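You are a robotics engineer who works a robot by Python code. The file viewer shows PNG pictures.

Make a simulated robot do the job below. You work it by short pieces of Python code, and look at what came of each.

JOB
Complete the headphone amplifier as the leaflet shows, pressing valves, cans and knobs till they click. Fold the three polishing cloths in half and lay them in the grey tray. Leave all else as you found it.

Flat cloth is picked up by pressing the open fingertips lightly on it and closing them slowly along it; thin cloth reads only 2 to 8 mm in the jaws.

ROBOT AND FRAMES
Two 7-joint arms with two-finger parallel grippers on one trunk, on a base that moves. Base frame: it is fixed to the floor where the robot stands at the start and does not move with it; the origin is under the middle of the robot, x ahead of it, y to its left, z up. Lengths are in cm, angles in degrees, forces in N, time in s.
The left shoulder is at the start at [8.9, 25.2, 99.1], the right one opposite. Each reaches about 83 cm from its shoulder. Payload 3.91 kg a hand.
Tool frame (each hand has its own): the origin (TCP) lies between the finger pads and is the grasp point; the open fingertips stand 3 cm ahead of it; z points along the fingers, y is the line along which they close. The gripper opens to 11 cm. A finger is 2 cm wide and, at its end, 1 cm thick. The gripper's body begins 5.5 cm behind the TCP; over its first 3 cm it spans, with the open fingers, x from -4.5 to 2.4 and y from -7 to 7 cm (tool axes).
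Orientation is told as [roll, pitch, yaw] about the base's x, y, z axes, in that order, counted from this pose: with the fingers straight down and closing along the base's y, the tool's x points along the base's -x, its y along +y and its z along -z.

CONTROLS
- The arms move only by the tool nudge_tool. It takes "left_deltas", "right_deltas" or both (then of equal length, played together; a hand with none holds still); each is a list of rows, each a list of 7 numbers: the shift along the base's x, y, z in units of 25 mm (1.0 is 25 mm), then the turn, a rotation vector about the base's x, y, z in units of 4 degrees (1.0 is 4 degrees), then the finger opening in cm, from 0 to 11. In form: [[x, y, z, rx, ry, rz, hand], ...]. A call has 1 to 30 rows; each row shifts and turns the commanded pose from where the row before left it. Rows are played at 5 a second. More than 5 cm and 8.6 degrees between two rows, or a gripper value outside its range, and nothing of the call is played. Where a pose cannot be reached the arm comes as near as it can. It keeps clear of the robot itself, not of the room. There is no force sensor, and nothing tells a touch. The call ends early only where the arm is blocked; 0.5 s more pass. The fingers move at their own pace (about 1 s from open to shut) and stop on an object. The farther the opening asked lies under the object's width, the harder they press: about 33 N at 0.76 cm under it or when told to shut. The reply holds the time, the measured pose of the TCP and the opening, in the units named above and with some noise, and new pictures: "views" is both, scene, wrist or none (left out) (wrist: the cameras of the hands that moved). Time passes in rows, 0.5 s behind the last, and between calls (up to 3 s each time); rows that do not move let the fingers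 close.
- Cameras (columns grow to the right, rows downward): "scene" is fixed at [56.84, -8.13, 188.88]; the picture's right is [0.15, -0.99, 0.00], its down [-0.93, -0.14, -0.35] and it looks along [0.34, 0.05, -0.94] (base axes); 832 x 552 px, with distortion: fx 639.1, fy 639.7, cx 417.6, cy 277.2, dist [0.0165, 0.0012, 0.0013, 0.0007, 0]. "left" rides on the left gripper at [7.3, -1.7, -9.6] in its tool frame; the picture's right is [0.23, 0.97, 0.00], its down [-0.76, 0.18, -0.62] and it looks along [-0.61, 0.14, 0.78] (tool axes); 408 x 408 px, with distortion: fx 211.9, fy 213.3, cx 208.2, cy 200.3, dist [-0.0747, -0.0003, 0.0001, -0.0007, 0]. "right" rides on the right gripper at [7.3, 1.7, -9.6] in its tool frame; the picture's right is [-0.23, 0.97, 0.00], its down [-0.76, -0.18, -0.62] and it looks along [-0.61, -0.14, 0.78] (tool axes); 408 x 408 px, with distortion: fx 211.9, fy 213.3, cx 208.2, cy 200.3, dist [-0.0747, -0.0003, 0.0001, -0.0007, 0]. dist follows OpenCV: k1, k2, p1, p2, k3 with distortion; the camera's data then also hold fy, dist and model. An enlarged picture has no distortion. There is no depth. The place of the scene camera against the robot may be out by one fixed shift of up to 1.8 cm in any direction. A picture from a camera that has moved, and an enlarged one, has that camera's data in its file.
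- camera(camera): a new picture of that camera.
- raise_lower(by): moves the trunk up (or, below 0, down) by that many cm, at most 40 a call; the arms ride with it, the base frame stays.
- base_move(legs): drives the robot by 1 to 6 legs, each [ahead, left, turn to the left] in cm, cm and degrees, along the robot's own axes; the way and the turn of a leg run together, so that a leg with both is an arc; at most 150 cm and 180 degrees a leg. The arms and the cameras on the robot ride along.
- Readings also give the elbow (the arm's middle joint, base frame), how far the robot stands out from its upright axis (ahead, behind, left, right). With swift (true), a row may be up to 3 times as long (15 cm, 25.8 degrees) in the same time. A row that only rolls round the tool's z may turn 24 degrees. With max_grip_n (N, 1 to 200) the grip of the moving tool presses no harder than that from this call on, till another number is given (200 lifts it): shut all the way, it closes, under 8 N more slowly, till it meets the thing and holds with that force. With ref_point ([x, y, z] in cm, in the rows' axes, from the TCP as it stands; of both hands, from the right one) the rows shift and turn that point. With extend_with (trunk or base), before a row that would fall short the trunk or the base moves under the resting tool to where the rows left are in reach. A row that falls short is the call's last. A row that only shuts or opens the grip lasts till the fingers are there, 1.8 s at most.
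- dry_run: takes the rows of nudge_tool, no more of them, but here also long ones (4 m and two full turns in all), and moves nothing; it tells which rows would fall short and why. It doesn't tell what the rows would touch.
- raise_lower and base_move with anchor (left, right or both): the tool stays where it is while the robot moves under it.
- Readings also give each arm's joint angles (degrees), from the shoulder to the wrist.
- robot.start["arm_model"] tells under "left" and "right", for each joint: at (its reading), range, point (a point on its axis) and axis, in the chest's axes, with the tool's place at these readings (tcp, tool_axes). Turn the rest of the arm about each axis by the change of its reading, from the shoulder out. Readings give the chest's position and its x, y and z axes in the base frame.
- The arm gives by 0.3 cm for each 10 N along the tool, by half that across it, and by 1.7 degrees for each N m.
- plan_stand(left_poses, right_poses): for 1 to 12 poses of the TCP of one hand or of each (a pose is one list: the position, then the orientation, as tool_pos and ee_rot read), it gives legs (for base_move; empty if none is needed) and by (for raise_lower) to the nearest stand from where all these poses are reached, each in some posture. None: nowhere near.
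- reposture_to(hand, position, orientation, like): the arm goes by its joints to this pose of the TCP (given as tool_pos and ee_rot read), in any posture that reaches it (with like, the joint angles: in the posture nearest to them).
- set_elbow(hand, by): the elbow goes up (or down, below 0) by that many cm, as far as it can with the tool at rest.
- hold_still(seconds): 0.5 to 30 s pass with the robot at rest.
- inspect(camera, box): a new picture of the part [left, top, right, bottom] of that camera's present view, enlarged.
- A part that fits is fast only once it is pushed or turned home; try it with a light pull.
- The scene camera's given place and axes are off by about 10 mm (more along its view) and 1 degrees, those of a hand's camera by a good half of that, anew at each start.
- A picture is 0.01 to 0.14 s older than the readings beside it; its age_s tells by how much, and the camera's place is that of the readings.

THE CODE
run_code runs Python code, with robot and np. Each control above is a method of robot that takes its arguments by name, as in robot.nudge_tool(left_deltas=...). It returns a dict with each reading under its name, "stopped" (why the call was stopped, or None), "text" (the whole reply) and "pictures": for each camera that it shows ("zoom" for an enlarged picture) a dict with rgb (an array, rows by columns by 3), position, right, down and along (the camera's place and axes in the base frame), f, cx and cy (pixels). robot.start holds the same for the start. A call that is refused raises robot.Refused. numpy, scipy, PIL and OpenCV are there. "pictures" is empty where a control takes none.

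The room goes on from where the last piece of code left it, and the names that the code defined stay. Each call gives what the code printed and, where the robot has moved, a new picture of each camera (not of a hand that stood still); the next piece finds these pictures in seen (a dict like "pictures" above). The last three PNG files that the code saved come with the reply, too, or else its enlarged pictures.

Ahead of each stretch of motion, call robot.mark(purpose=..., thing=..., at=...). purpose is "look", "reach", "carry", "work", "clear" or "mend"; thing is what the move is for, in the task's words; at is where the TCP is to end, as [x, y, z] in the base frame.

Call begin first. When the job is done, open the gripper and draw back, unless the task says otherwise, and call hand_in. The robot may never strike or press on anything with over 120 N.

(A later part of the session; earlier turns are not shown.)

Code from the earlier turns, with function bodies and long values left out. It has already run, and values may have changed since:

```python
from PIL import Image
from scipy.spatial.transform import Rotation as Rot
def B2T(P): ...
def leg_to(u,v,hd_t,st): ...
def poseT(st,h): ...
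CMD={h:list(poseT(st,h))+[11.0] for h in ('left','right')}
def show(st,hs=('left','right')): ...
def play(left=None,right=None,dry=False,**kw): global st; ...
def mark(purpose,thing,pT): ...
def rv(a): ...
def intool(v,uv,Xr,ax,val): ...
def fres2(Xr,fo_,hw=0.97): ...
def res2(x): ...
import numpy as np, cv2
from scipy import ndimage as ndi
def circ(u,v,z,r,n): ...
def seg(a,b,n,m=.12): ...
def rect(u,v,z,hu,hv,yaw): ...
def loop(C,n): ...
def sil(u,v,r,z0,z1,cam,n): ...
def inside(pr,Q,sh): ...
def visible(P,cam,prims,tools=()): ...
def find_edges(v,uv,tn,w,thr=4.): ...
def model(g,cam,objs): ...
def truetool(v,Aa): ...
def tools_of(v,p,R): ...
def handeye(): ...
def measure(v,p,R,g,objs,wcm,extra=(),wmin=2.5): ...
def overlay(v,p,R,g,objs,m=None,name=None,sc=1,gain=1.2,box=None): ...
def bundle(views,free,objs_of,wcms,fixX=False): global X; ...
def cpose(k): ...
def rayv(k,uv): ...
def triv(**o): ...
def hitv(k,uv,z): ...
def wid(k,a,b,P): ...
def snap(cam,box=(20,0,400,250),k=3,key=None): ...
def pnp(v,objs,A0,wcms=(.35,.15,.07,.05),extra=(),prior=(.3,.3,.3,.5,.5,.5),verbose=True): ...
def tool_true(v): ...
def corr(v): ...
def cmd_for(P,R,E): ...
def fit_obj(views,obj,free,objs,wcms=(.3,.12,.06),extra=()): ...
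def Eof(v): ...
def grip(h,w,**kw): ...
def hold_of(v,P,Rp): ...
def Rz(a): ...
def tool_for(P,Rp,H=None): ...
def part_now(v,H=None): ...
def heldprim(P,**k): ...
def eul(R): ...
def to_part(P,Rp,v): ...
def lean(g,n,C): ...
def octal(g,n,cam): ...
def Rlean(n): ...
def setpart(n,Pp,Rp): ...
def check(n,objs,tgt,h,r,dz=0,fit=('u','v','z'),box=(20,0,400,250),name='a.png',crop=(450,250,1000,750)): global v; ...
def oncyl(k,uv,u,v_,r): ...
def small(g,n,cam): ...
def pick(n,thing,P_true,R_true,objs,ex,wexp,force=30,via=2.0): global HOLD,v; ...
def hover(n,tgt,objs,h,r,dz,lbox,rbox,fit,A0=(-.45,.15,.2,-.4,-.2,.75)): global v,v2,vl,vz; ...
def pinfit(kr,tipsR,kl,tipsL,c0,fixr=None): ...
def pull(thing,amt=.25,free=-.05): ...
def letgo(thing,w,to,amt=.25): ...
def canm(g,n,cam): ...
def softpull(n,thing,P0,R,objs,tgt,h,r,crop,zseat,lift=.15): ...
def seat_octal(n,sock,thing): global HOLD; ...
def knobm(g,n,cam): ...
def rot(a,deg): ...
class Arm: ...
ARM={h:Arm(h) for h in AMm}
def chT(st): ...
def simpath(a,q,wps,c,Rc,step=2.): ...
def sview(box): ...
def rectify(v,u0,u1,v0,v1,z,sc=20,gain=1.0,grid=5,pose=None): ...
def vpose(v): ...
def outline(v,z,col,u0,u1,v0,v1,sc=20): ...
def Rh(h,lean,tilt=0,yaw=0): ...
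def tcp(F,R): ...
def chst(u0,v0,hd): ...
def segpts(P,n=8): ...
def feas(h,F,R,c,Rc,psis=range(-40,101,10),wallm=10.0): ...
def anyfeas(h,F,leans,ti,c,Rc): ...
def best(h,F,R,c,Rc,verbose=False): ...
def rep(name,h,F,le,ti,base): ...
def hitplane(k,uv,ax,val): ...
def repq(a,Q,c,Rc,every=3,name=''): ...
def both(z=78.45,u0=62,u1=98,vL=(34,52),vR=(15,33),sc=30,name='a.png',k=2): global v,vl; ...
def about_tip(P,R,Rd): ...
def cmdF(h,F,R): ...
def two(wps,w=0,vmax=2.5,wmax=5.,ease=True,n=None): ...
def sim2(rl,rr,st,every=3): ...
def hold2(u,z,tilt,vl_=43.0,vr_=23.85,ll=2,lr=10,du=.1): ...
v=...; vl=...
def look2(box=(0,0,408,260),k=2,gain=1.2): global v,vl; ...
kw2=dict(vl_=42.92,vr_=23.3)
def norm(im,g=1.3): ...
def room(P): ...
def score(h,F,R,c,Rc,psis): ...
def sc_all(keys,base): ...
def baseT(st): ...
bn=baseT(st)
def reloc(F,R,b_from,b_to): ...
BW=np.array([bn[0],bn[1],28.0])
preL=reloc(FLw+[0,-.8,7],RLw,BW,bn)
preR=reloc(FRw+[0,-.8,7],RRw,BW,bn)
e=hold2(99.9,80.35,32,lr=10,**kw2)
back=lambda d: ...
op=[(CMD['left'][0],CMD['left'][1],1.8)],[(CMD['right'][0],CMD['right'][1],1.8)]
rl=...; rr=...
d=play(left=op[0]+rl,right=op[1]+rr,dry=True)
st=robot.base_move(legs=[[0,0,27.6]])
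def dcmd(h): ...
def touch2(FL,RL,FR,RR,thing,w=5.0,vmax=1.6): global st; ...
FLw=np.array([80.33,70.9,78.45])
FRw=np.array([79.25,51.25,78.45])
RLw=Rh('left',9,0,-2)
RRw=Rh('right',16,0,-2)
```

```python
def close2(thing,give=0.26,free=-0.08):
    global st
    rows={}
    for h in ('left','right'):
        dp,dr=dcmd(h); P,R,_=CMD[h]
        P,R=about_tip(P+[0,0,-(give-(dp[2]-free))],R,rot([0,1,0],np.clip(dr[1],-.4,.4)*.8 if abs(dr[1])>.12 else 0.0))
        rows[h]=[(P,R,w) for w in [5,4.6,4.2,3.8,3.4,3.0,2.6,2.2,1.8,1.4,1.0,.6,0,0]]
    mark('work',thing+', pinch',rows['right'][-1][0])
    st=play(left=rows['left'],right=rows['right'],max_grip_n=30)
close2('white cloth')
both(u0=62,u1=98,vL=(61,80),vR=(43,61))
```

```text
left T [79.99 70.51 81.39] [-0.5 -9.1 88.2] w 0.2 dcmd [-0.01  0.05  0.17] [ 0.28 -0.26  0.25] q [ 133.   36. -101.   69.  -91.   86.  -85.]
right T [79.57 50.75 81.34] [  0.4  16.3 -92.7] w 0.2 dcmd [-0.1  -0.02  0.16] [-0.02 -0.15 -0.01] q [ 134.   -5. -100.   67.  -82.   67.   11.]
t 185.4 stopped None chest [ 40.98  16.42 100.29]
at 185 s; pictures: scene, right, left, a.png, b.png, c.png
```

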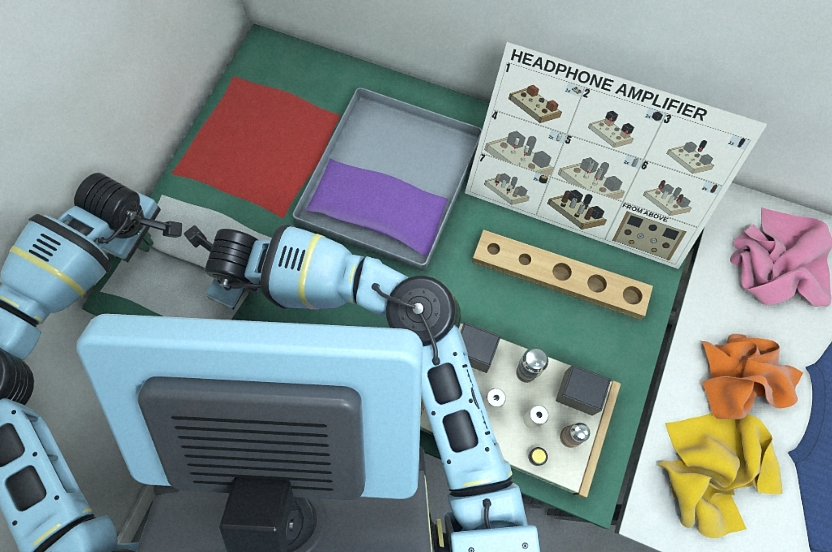

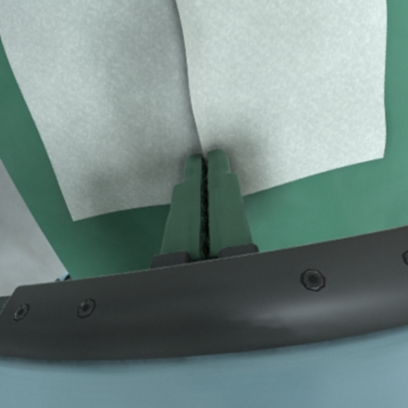

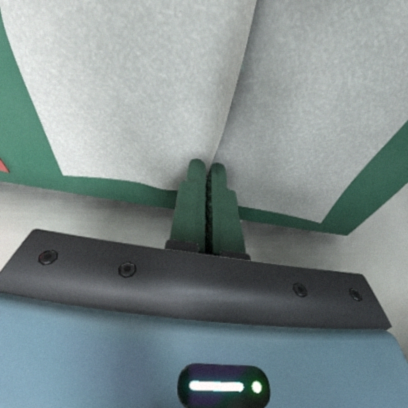

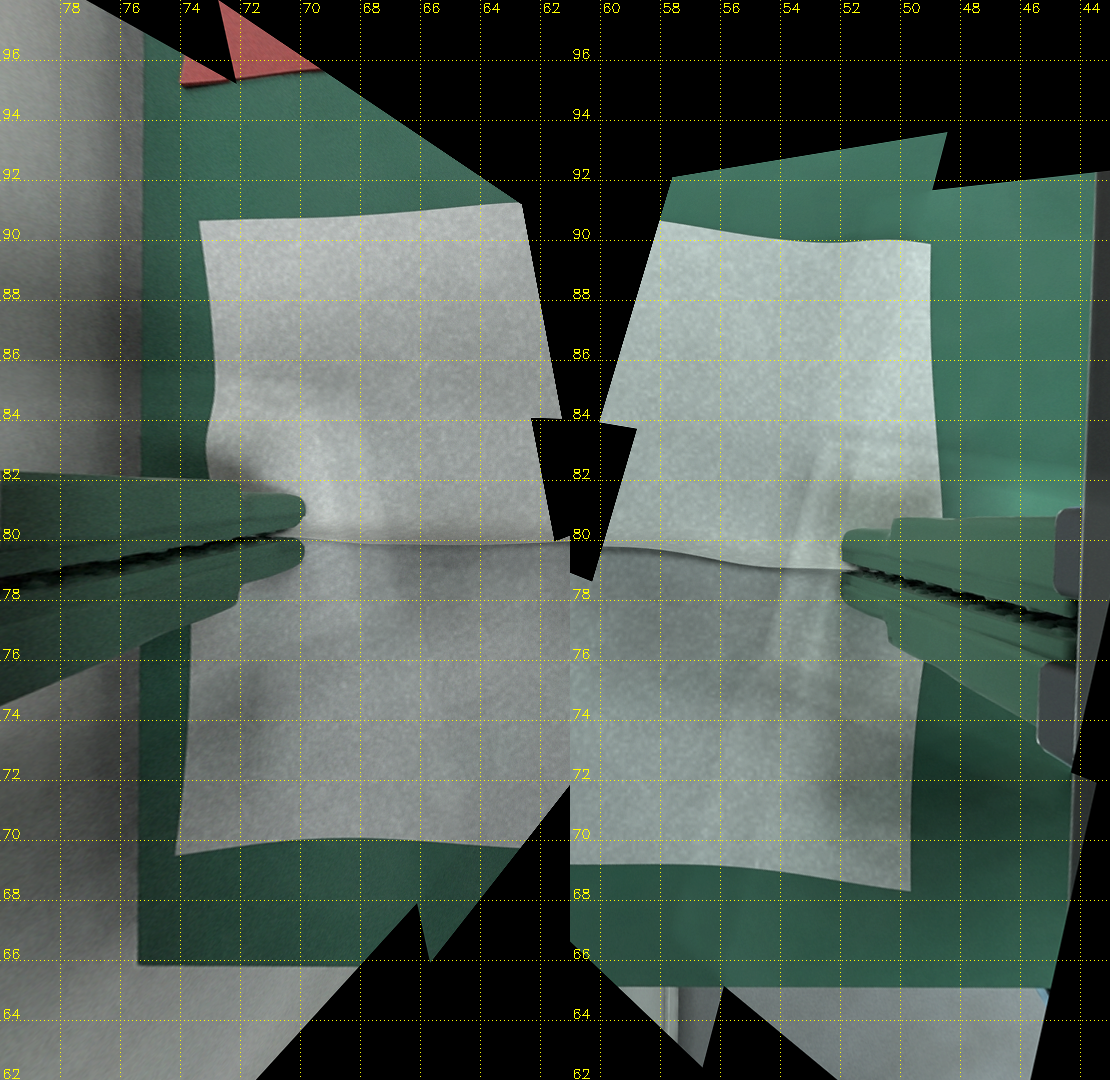

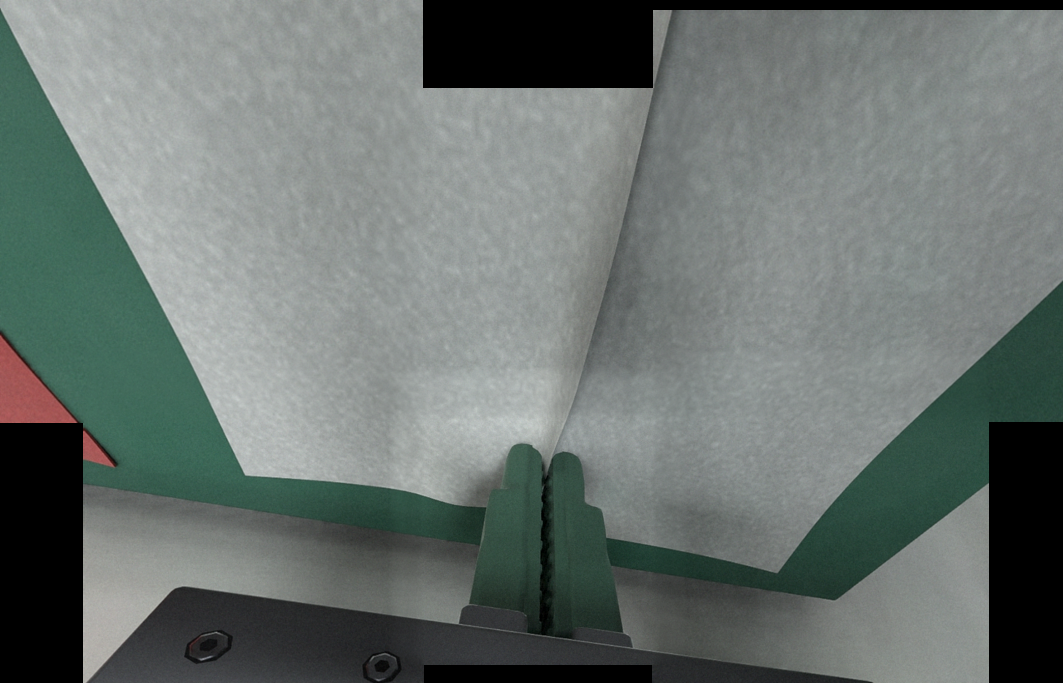

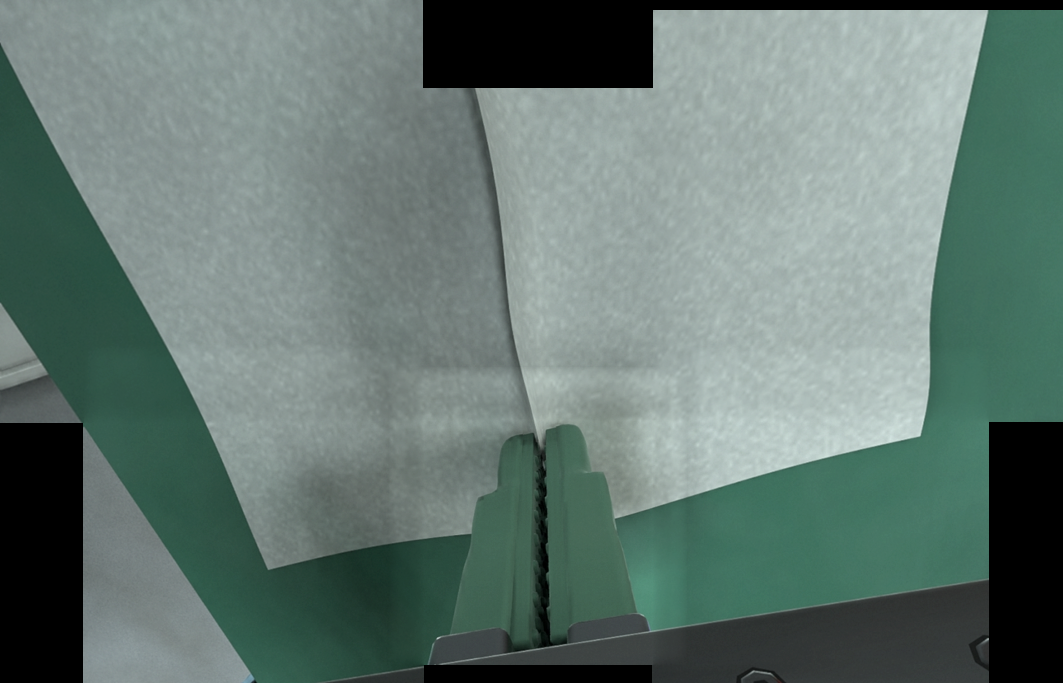

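```python
bn=baseT(st); BR=np.array([45,27.5,15.])
def line2(uc,vc,z,tilt,yaw=0,sep=19.4,ll=4,lr=11,dz=0.):
    Rz_=rot([0,0,1],yaw); c=np.array([uc,vc,z])
    return (c+Rz_@[0,sep/2,0],Rh('left',ll,tilt,yaw),c+Rz_@[0,-sep/2,dz+(lr-ll)*.015],Rh('right',lr,tilt,yaw))
post=line2(115,35.5,95,45)
a_=reloc(post[0],post[1],BR,bn); b_=reloc(post[2],post[3],BR,bn); pre=(a_[0],a_[1],b_[0],b_[1]); print(pre[0],pre[2])
wps=[line2(79.8,61.05,82.5,1,-3,19.6,9,16),line2(80.2,60.3,89.5,5,-2,19.5,8,15),line2(84,54,94.5,16,3,19.4,6,13),line2(93,42.5,95.2,33,9,19.4,4,11),pre]
rl,rr=two(wps,vmax=2.6); print(len(rl)); sim2(rl,rr,st)
d=play(left=rl,right=rr,dry=True)
c,Rc=chT(st); qs={}
for h,rows in (('left',rl),('right',rr)):
    qs[h]=simpath(ARM[h],np.array(st[h+'_joint angles']),[(r[0],r[1]) for r in rows],c,Rc,step=3)[-1]
for t in (0,.25,.5,.75,1):
    c2,R2=chst(*(bn+(BR-bn)*t))
    print(t,[(np.round(ARM[h].world(qs[h],c2,R2)[2][3],1).tolist(),np.round(room(ARM[h].world(qs[h],c2,R2)[2]),1).tolist()) for h in ARM])
c2,R2=chst(*BR)
lay=[line2(123,33.3,92.6,49),line2(123,33.3,90,49),line2(118,33.3,85.5,43),line2(112.6,33.3,80.4,32)]
for h,i in (('left',0),('right',2)):
    Q=simpath(ARM[h],qs[h],[(tcp(x[i],x[i+1]),x[i+1]) for x in lay],c2,R2); repq(ARM[h],Q,c2,R2,every=3)
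print(leg_to(*BR,st))
```

```text
[99.3  44.45 95.  ] [103.24  25.45  95.11]
19
left min margin 22 J4 min 69 room [10.8 23.  37.2] elbow v max 67.7 end q [ 143   10  -95   76 -112   68  -31] psi 12
right min margin 14 J4 min 65 room [33.  21.7 10.8] elbow v max 14.7 end q [ 155   40 -109  103 -112   65   -8] psi 16
every row is in reach
0 [([58.2, 56.4, 108.5], [22.1, 30.2, 36.9]), ([84.1, -12.0, 111.3], [60.1, 23.5, 15.0])]
0.25 [([63.0, 58.8, 108.5], [19.7, 29.2, 37.9]), ([85.4, -10.9, 111.3], [59.3, 22.1, 15.1])]
0.5 [([67.8, 61.0, 108.5], [17.5, 27.1, 39.2]), ([86.6, -9.7, 111.3], [58.5, 22.1, 14.4])]
0.75 [([72.5, 63.2, 108.5], [15.3, 26.0, 40.8]), ([87.7, -8.4, 111.3], [57.6, 20.8, 13.5])]
1 [([77.2, 65.2, 108.5], [13.3, 25.0, 42.6]), ([88.6, -7.0, 111.3], [56.8, 20.8, 13.0])]
 left
  tcp [114.  44.  97.] q [ 142    8  -96   71 -113   66  -33] m 28 psi 12 el [ 78.  64. 108.] room [14.6 24.7 42.5]
  tcp [119.  43.  95.] q [ 139   -1  -96   54 -114   60  -39] m 22 psi 11 el [ 79.  59. 106.] room [19.4 23.8 42.4]
  tcp [121.  43.  92.] q [ 135   -4  -98   48 -116   56  -40] m 19 psi 11 el [ 80.  57. 104.] room [21.1 22.3 41.4]
  tcp [117.  43.  89.] q [ 135    1  -99   61 -116   60  -33] m 24 psi 12 el [ 80.  60. 104.] room [18.  22.7 39.4]
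  tcp [113.  43.  85.] q [ 134    4 -100   68 -113   65  -31] m 27 psi 12 el [ 79.  62. 103.] room [16.2 22.  37.9]
  tcp [111.  43.  83.] q [ 132    6 -100   72 -110   67  -31] m 29 psi 11 el [ 79.  63. 102.] room [15.4 20.7 37.1]
 right
  tcp [115.  25.  97.] q [ 154   40 -109  101 -113   63  -10] m 16 psi 16 el [ 89.  -7. 111.] room [57.3 20.8 12.7]
  tcp [119.  23.  95.] q [ 150   40 -110   94 -116   57  -15] m 20 psi 16 el [ 90.  -7. 109.] room [58.6 20.8 11.8]
  tcp [121.  23.  92.] q [ 147   40 -112   92 -119   54  -14] m 23 psi 17 el [ 90.  -6. 108.] room [59.1 20.8 10.8]
  tcp [117.  23.  89.] q [ 146   42 -112   99 -119   56  -10] m 24 psi 17 el [ 90.  -8. 107.] room [59.1 20.8 10.4]
  tcp [114.  23.  85.] q [ 145   43 -113  104 -116   58   -8] m 25 psi 17 el [ 90.  -8. 106.] room [59.1 20.8  9.9]
  tcp [111.  23.  83.] q [ 144   44 -113  106 -112   59   -7] m 26 psi 17 el [ 90.  -8. 106.] room [59.1 20.5  9.6]
[15.17, 9.85, -11.7]
at 185 s; pictures: scene
```

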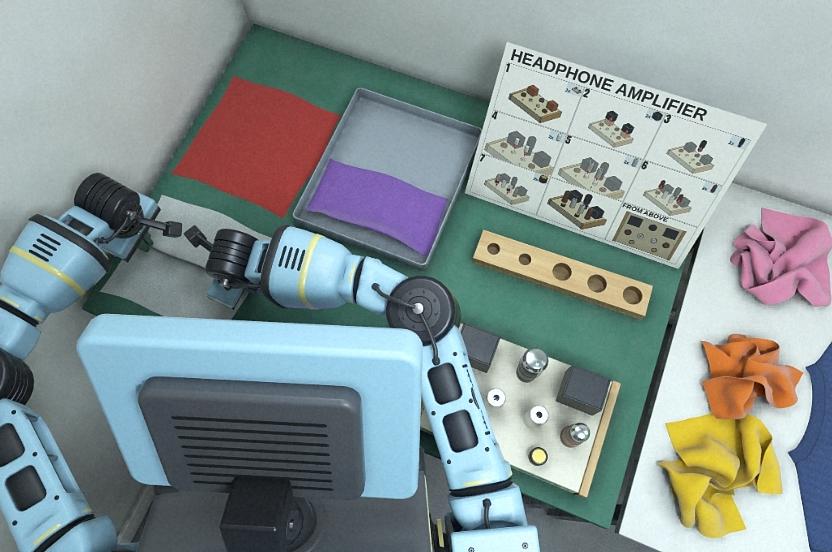

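```python
mark('carry','white cloth',rr[-1][0])
st=play(left=rl,right=rr)
look2()
print(leg_to(*BR,st), st['stands out'])
```

```text
left T [96.96 43.88 97.02] [-44.9  -2.7 104.5] w 0.2 dcmd [-0.01  0.03 -0.03] [0.03 0.18 0.11] q [ 143.   10.  -96.   76. -112.   68.  -31.]
right T [101.72  24.88  97.03] [ 46.    7.9 -71.1] w 0.2 dcmd [-0.05  0.06 -0.01] [-0.01 -0.14  0.11] q [ 151.   41. -104.  104. -114.   68.  -10.]
t 189.7 stopped None chest [ 41.01  16.46 100.33]
[15.17, 9.85, -11.7] [73.0, 32.0, 35.0, 52.0]
at 191 s; pictures: scene, right, left, b.png, c.png
```

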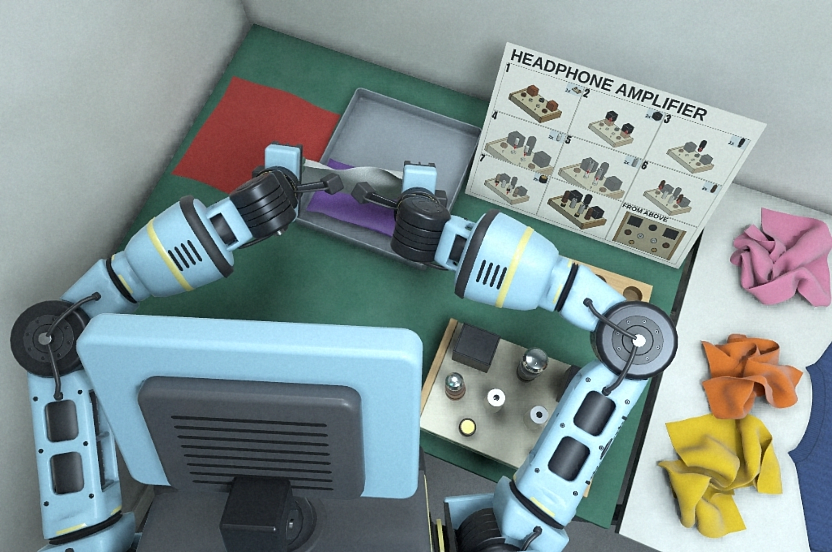

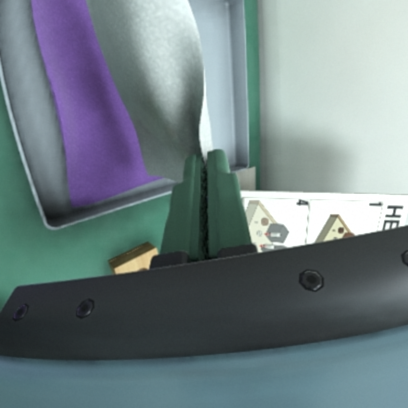

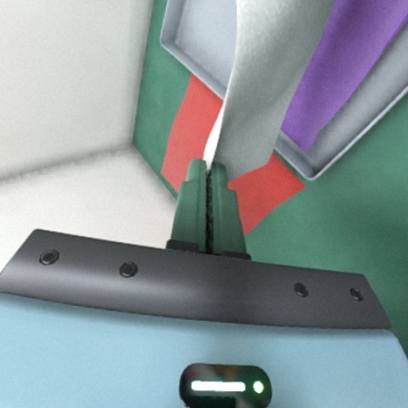

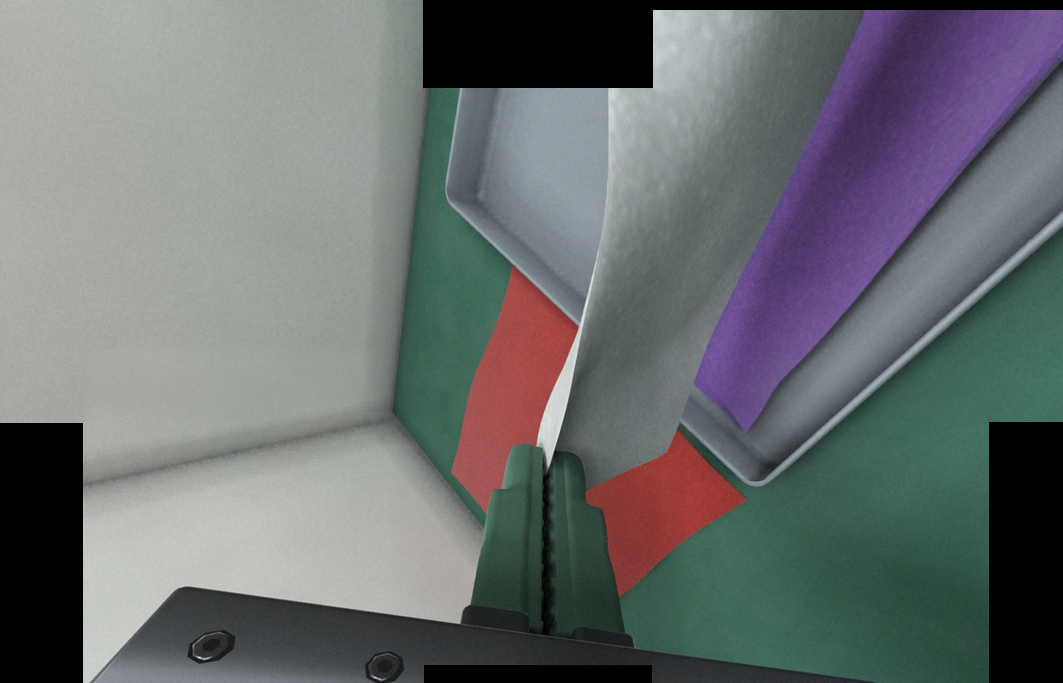

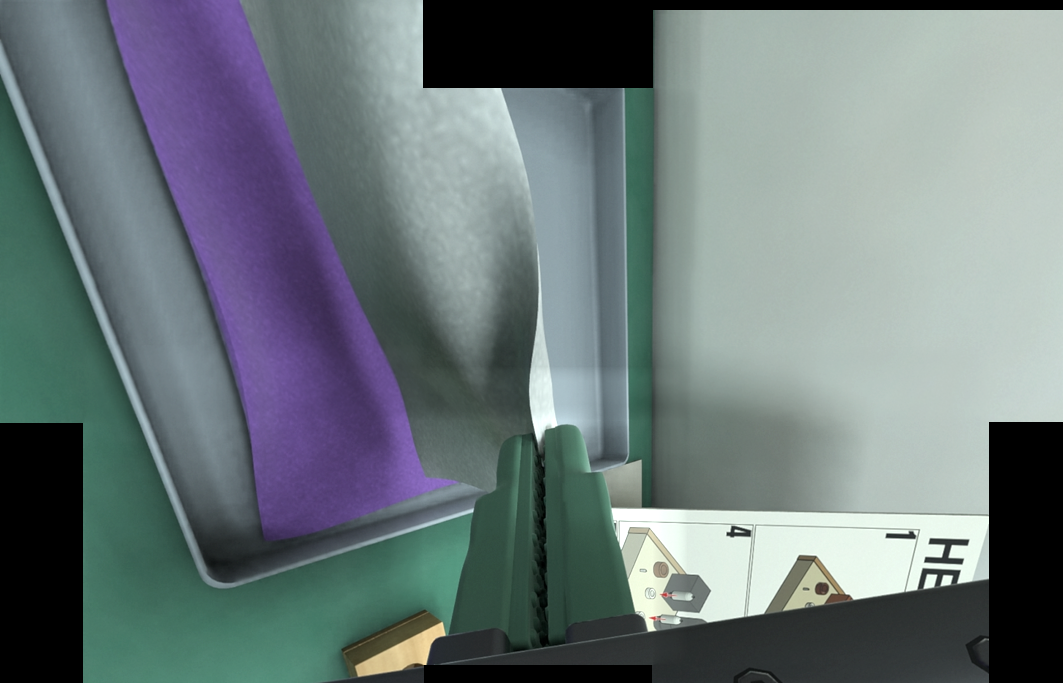

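```python
okk=True
for t in (0,.5,1):
    c2,R2=chst(*(bn+(BR-bn)*t))
    for h in ARM:
        P=ARM[h].world(np.array(st[h+'_joint angles']),c2,R2)[2]; r_=room(P); print(t,h,np.round(P[3],1),np.round(r_,1))
        okk&=r_[0]>11 and r_[2]>10
if okk:
    mark('carry','white cloth',tcp(post[2],post[3]))
    st=robot.base_move(legs=[leg_to(*BR,st)]); print(st['text'])
    for h in CMD:
        p,R=poseT(st,h); CMD[h]=[p,R,0]
    show(st); print(baseT(st))
    look2()
    vs=sview((270,60,530,280)); Image.fromarray(rectify(vs,90,132,14,52,81.6,sc=24,gain=1.2)).save('a.png')
```

```text
0 left [ 58.2  56.3 108.6] [22.2 30.3 36.8]
0 right [ 84.6 -12.2 109.8] [60.2 23.2 14.2]
0.5 left [ 67.8  60.9 108.6] [17.6 27.1 39.2]
0.5 right [ 87.1  -9.9 109.8] [58.5 22.  13.5]
1 left [ 77.2  65.1 108.6] [13.4 25.  42.6]
1 right [ 89.1  -7.3 109.8] [56.8 20.8 12.2]
clock: 192.8
left_tool_pos: [119.61, 18.33, 97.02]
left_ee_rot: [-45.2, -2.7, 79.8]
left_gripper_width: 0.2
left_joint angles: [143.3, 10.2, -95.6, 76.0, -112.4, 67.6, -30.8]
left_elbow: [89.7, 46.1, 108.69]
right_tool_pos: [115.98, -0.94, 97.02]
right_ee_rot: [45.9, 7.9, -95.8]
right_gripper_width: 0.2
right_joint angles: [151.3, 41.2, -104.0, 103.7, -114.0, 67.9, -9.5]
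right_elbow: [85.2, -27.19, 109.89]
trunk travel left (down, up): [-25.0, 26.4]
robot x, y, heading: [49.95, 16.42, 2.2]
stands out: [73.0, 32.0, 35.0, 52.0]
chest position: [57.32, 16.77, 100.33]
chest axes: [[0.8061, 0.0296, -0.591], [-0.0367, 0.9993, -0.0001], [0.5906, 0.0218, 0.8067]]
left T [112.26  45.16  97.02] [-45.2  -2.7  93. ] w 0.2 dcmd [0. 0. 0.] [0. 0. 0.] q [ 143.   10.  -96.   76. -112.   68.  -31.]
right T [113.13  25.57  97.02] [ 45.9   7.9 -82.6] w 0.2 dcmd [0. 0. 0.] [0. 0. 0.] q [ 151.   41. -104.  104. -114.   68.  -10.]
t 192.8 stopped None chest [ 51.98  29.42 100.33]
[44.88 27.39 15.4 ]
at 196 s; pictures: scene, right, left, b.png, c.png, a.png
```

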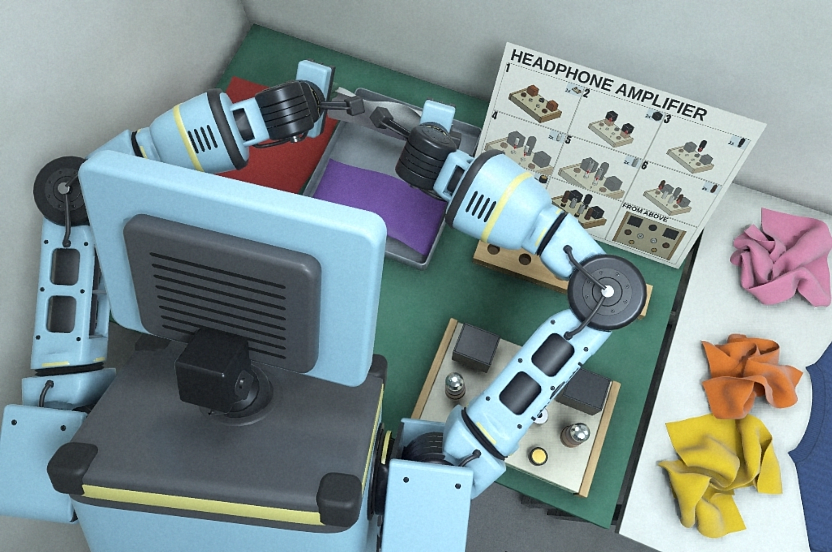

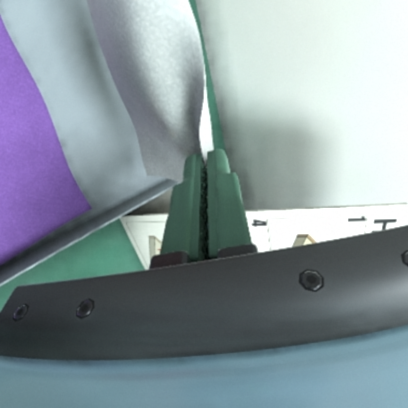

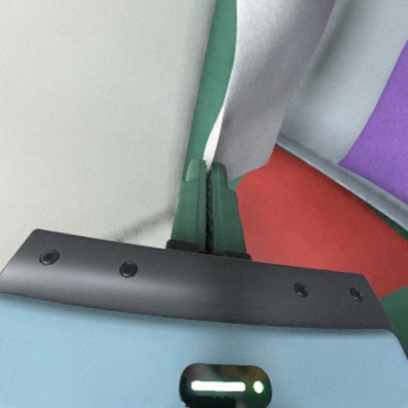

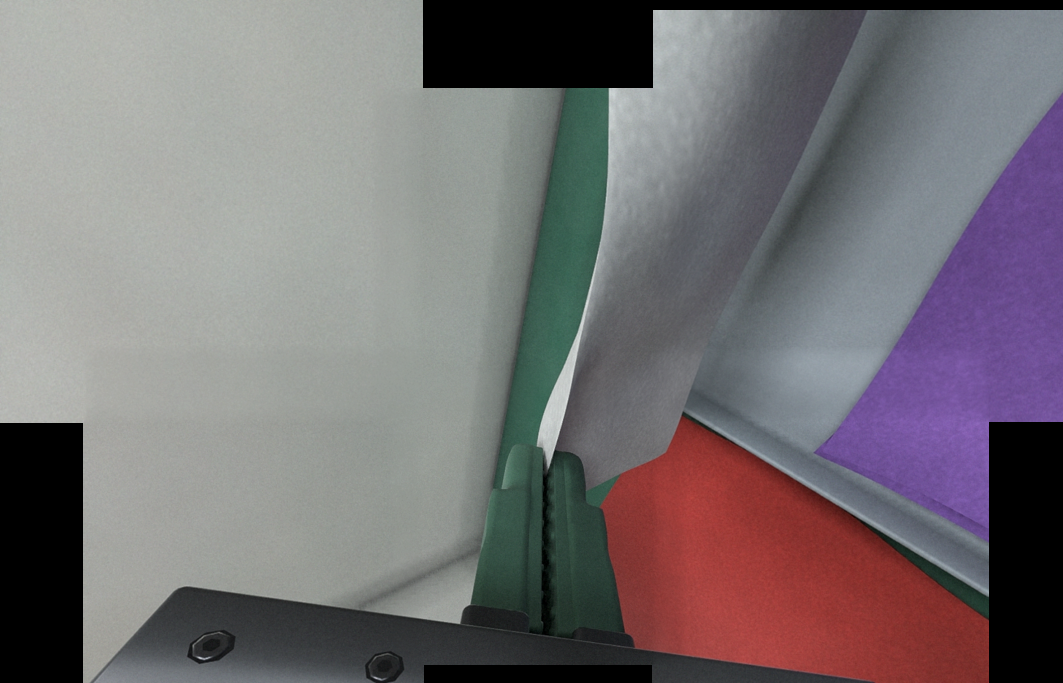

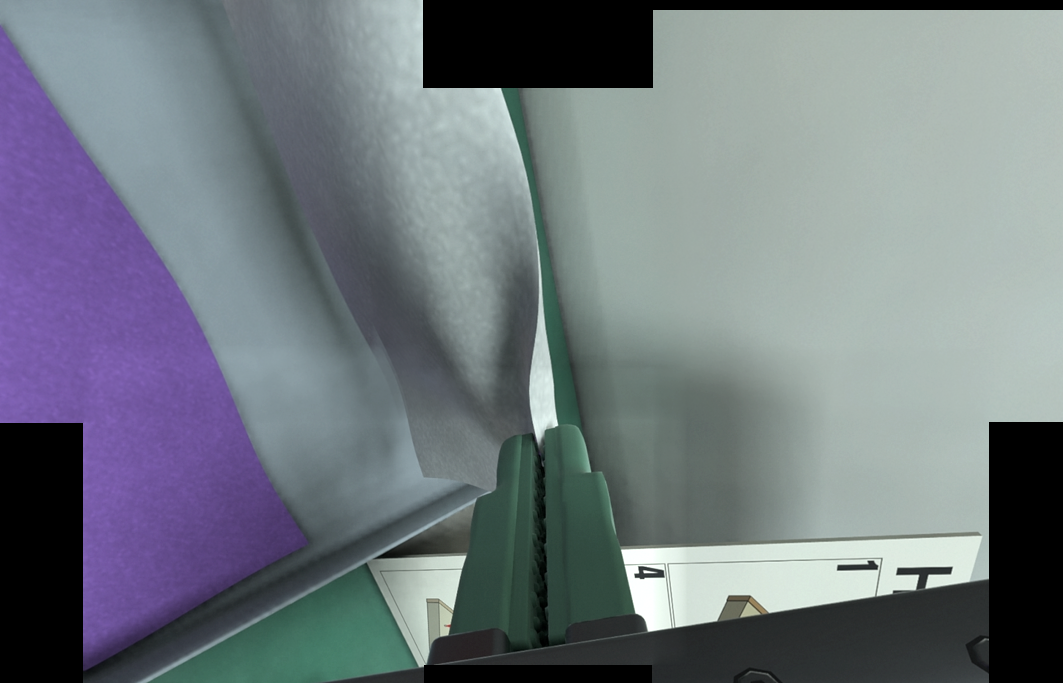

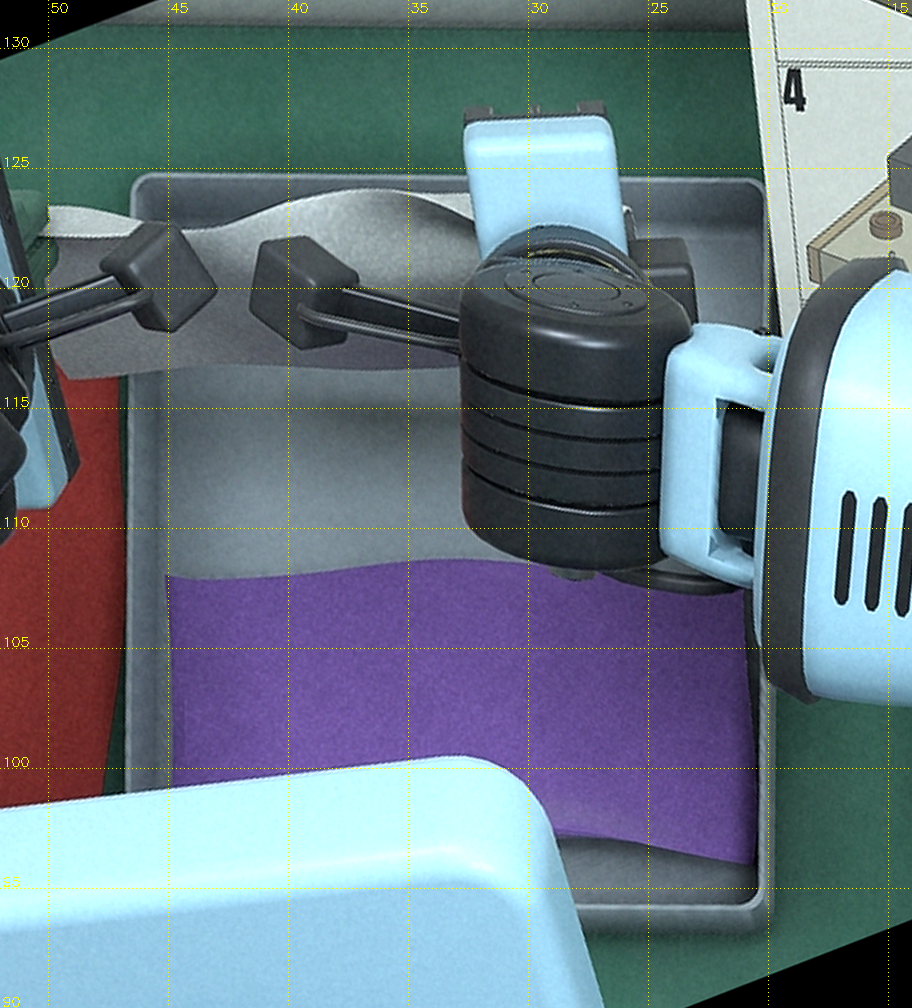

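```python
def edgeprof(im,p0,p1,n=5,half=14):
    out=[]
    p0=np.array(p0,float);p1=np.array(p1,float); d=(p1-p0)/np.linalg.norm(p1-p0); nn=np.array([-d[1],d[0]])
    if nn[1]<0: nn=-nn
    f=cv2.GaussianBlur(im.astype(np.float32),(0,0),.8)
    for t in np.linspace(0,1,n):
        c=p0+(p1-p0)*t; s=np.arange(-half,half,.25); xy=c+s[:,None]*nn
        b=ndi.map_coordinates(f[...,2],[xy[:,1],xy[:,0]],order=1); g=np.gradient(b); out.append(xy[np.argmin(g)])
    return np.array(out)
for k_,vv,p0,p1 in ((vl['key'],vl,(700,424),(980,591)),(v['key'],v,(470,503),(135,674))):
    print(k_,[np.round(hitv(k_,uv,81.5)[:2],2).tolist() for uv in edgeprof(vv['rgb'],p0,p1)])
print('purple corner L',hitv(vl['key'],(815,452),78.85),'R',hitv(v['key'],(306,543),79.0))
vs2=sview((320,140,460,233)); im=rectify(vs2,102,114,19,48,78.95,sc=40,gain=1.5,grid=1); Image.fromarray(im).save('a.png')
print('white corners L',hitv(vl['key'],(667,452),84.5),'R',hitv(v['key'],(422,476),84.6))
for h,vv in (('left',vl),('right',v)):
    p,R=tool_true(vv); print(h,'tip',p+3*R[:,2])
```

```text
l168 [[115.04, 46.67], [110.68, 46.68], [106.93, 46.71], [103.68, 46.74], [100.84, 46.74]]
r167 [[118.75, 19.62], [112.8, 19.58], [108.07, 19.58], [104.21, 19.55], [101.05, 19.71]]
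purple corner L [109.58  46.01  78.85] R [109.53  21.24  79.  ]
white corners L [114.93  47.72  84.5 ] R [115.09  23.62  84.6 ]
left tip [114.64  45.39  94.98]
right tip [114.65  25.66  95.16]
at 196 s; pictures: a.png
```

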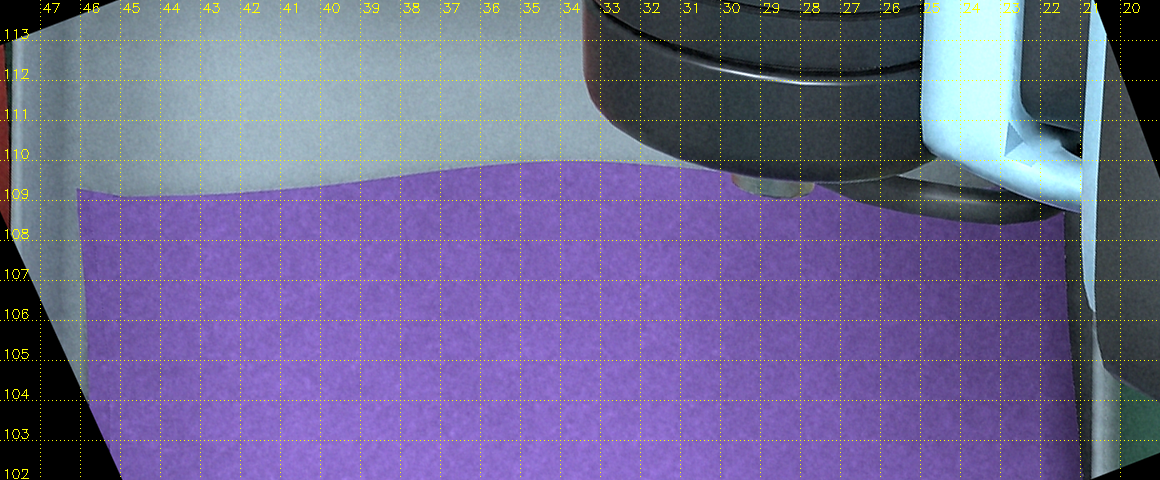

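```python
kw=dict(vl_=43.15,vr_=23.2,ll=3,lr=10,du=.2)
wa=[hold2(119,94.2,48,vl_=43.9,vr_=24.0,ll=3,lr=10,du=.2),hold2(122.2,92.2,49,**kw),hold2(122.4,90.2,49,**kw)]
wb=[hold2(121.2,89.0,48,**kw),hold2(119.8,88.0,46,**kw),hold2(117.2,85.4,42,**kw),hold2(114.4,82.4,37,**kw),hold2(112.4,80.4,34,**kw)]
ra=two(wa,vmax=1.5)
sv={h:list(CMD[h]) for h in CMD}
CMD['left']=list(ra[0][-1]); CMD['right']=list(ra[1][-1])
rb=two(wb,vmax=1.1)
CMD.update(sv)
rl,rr=ra[0]+rb[0],ra[1]+rb[1]; print(len(rl)); sim2(rl,rr,st)
d=play(left=rl,right=rr,dry=True)
if d['text'].startswith('every'):
    mark('work','white cloth, lay in tray',rr[-1][0])
    st=play(left=rl,right=rr)
    look2()
    vs=sview((300,70,490,230)); Image.fromarray(rectify(vs,100,128,17,50,78.95,sc=32,gain=1.4,grid=0)).save('a.png')
```

```text
23
left min margin 21 J4 min 51 room [13.6 20.2 37.1] elbow v max 64.9 end q [ 132    7 -100   75 -113   65  -29] psi 11
right min margin 19 J4 min 93 room [56.7 20.   8.6] elbow v max -6.5 end q [ 140   45 -109  108 -118   62   -5] psi 13
every row is in reach
left T [110.61  43.07  82.8 ] [-34.4  -2.3  91.6] w 0.2 dcmd [-0.02  0.04 -0.01] [ 0.02 -0.32  0.04] q [ 132.    7. -100.   75. -114.   66.  -29.]
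right T [110.98  22.99  82.83] [ 34.5   8.7 -85.1] w 0.2 dcmd [-0.02 -0.04  0.03] [0.13 0.2  0.06] q [ 140.   45. -109.  108. -117.   62.   -5.]
t 201.0 stopped None chest [ 51.96  29.44 100.34]
at 201 s; pictures: scene, right, left, b.png, c.png, a.png
```

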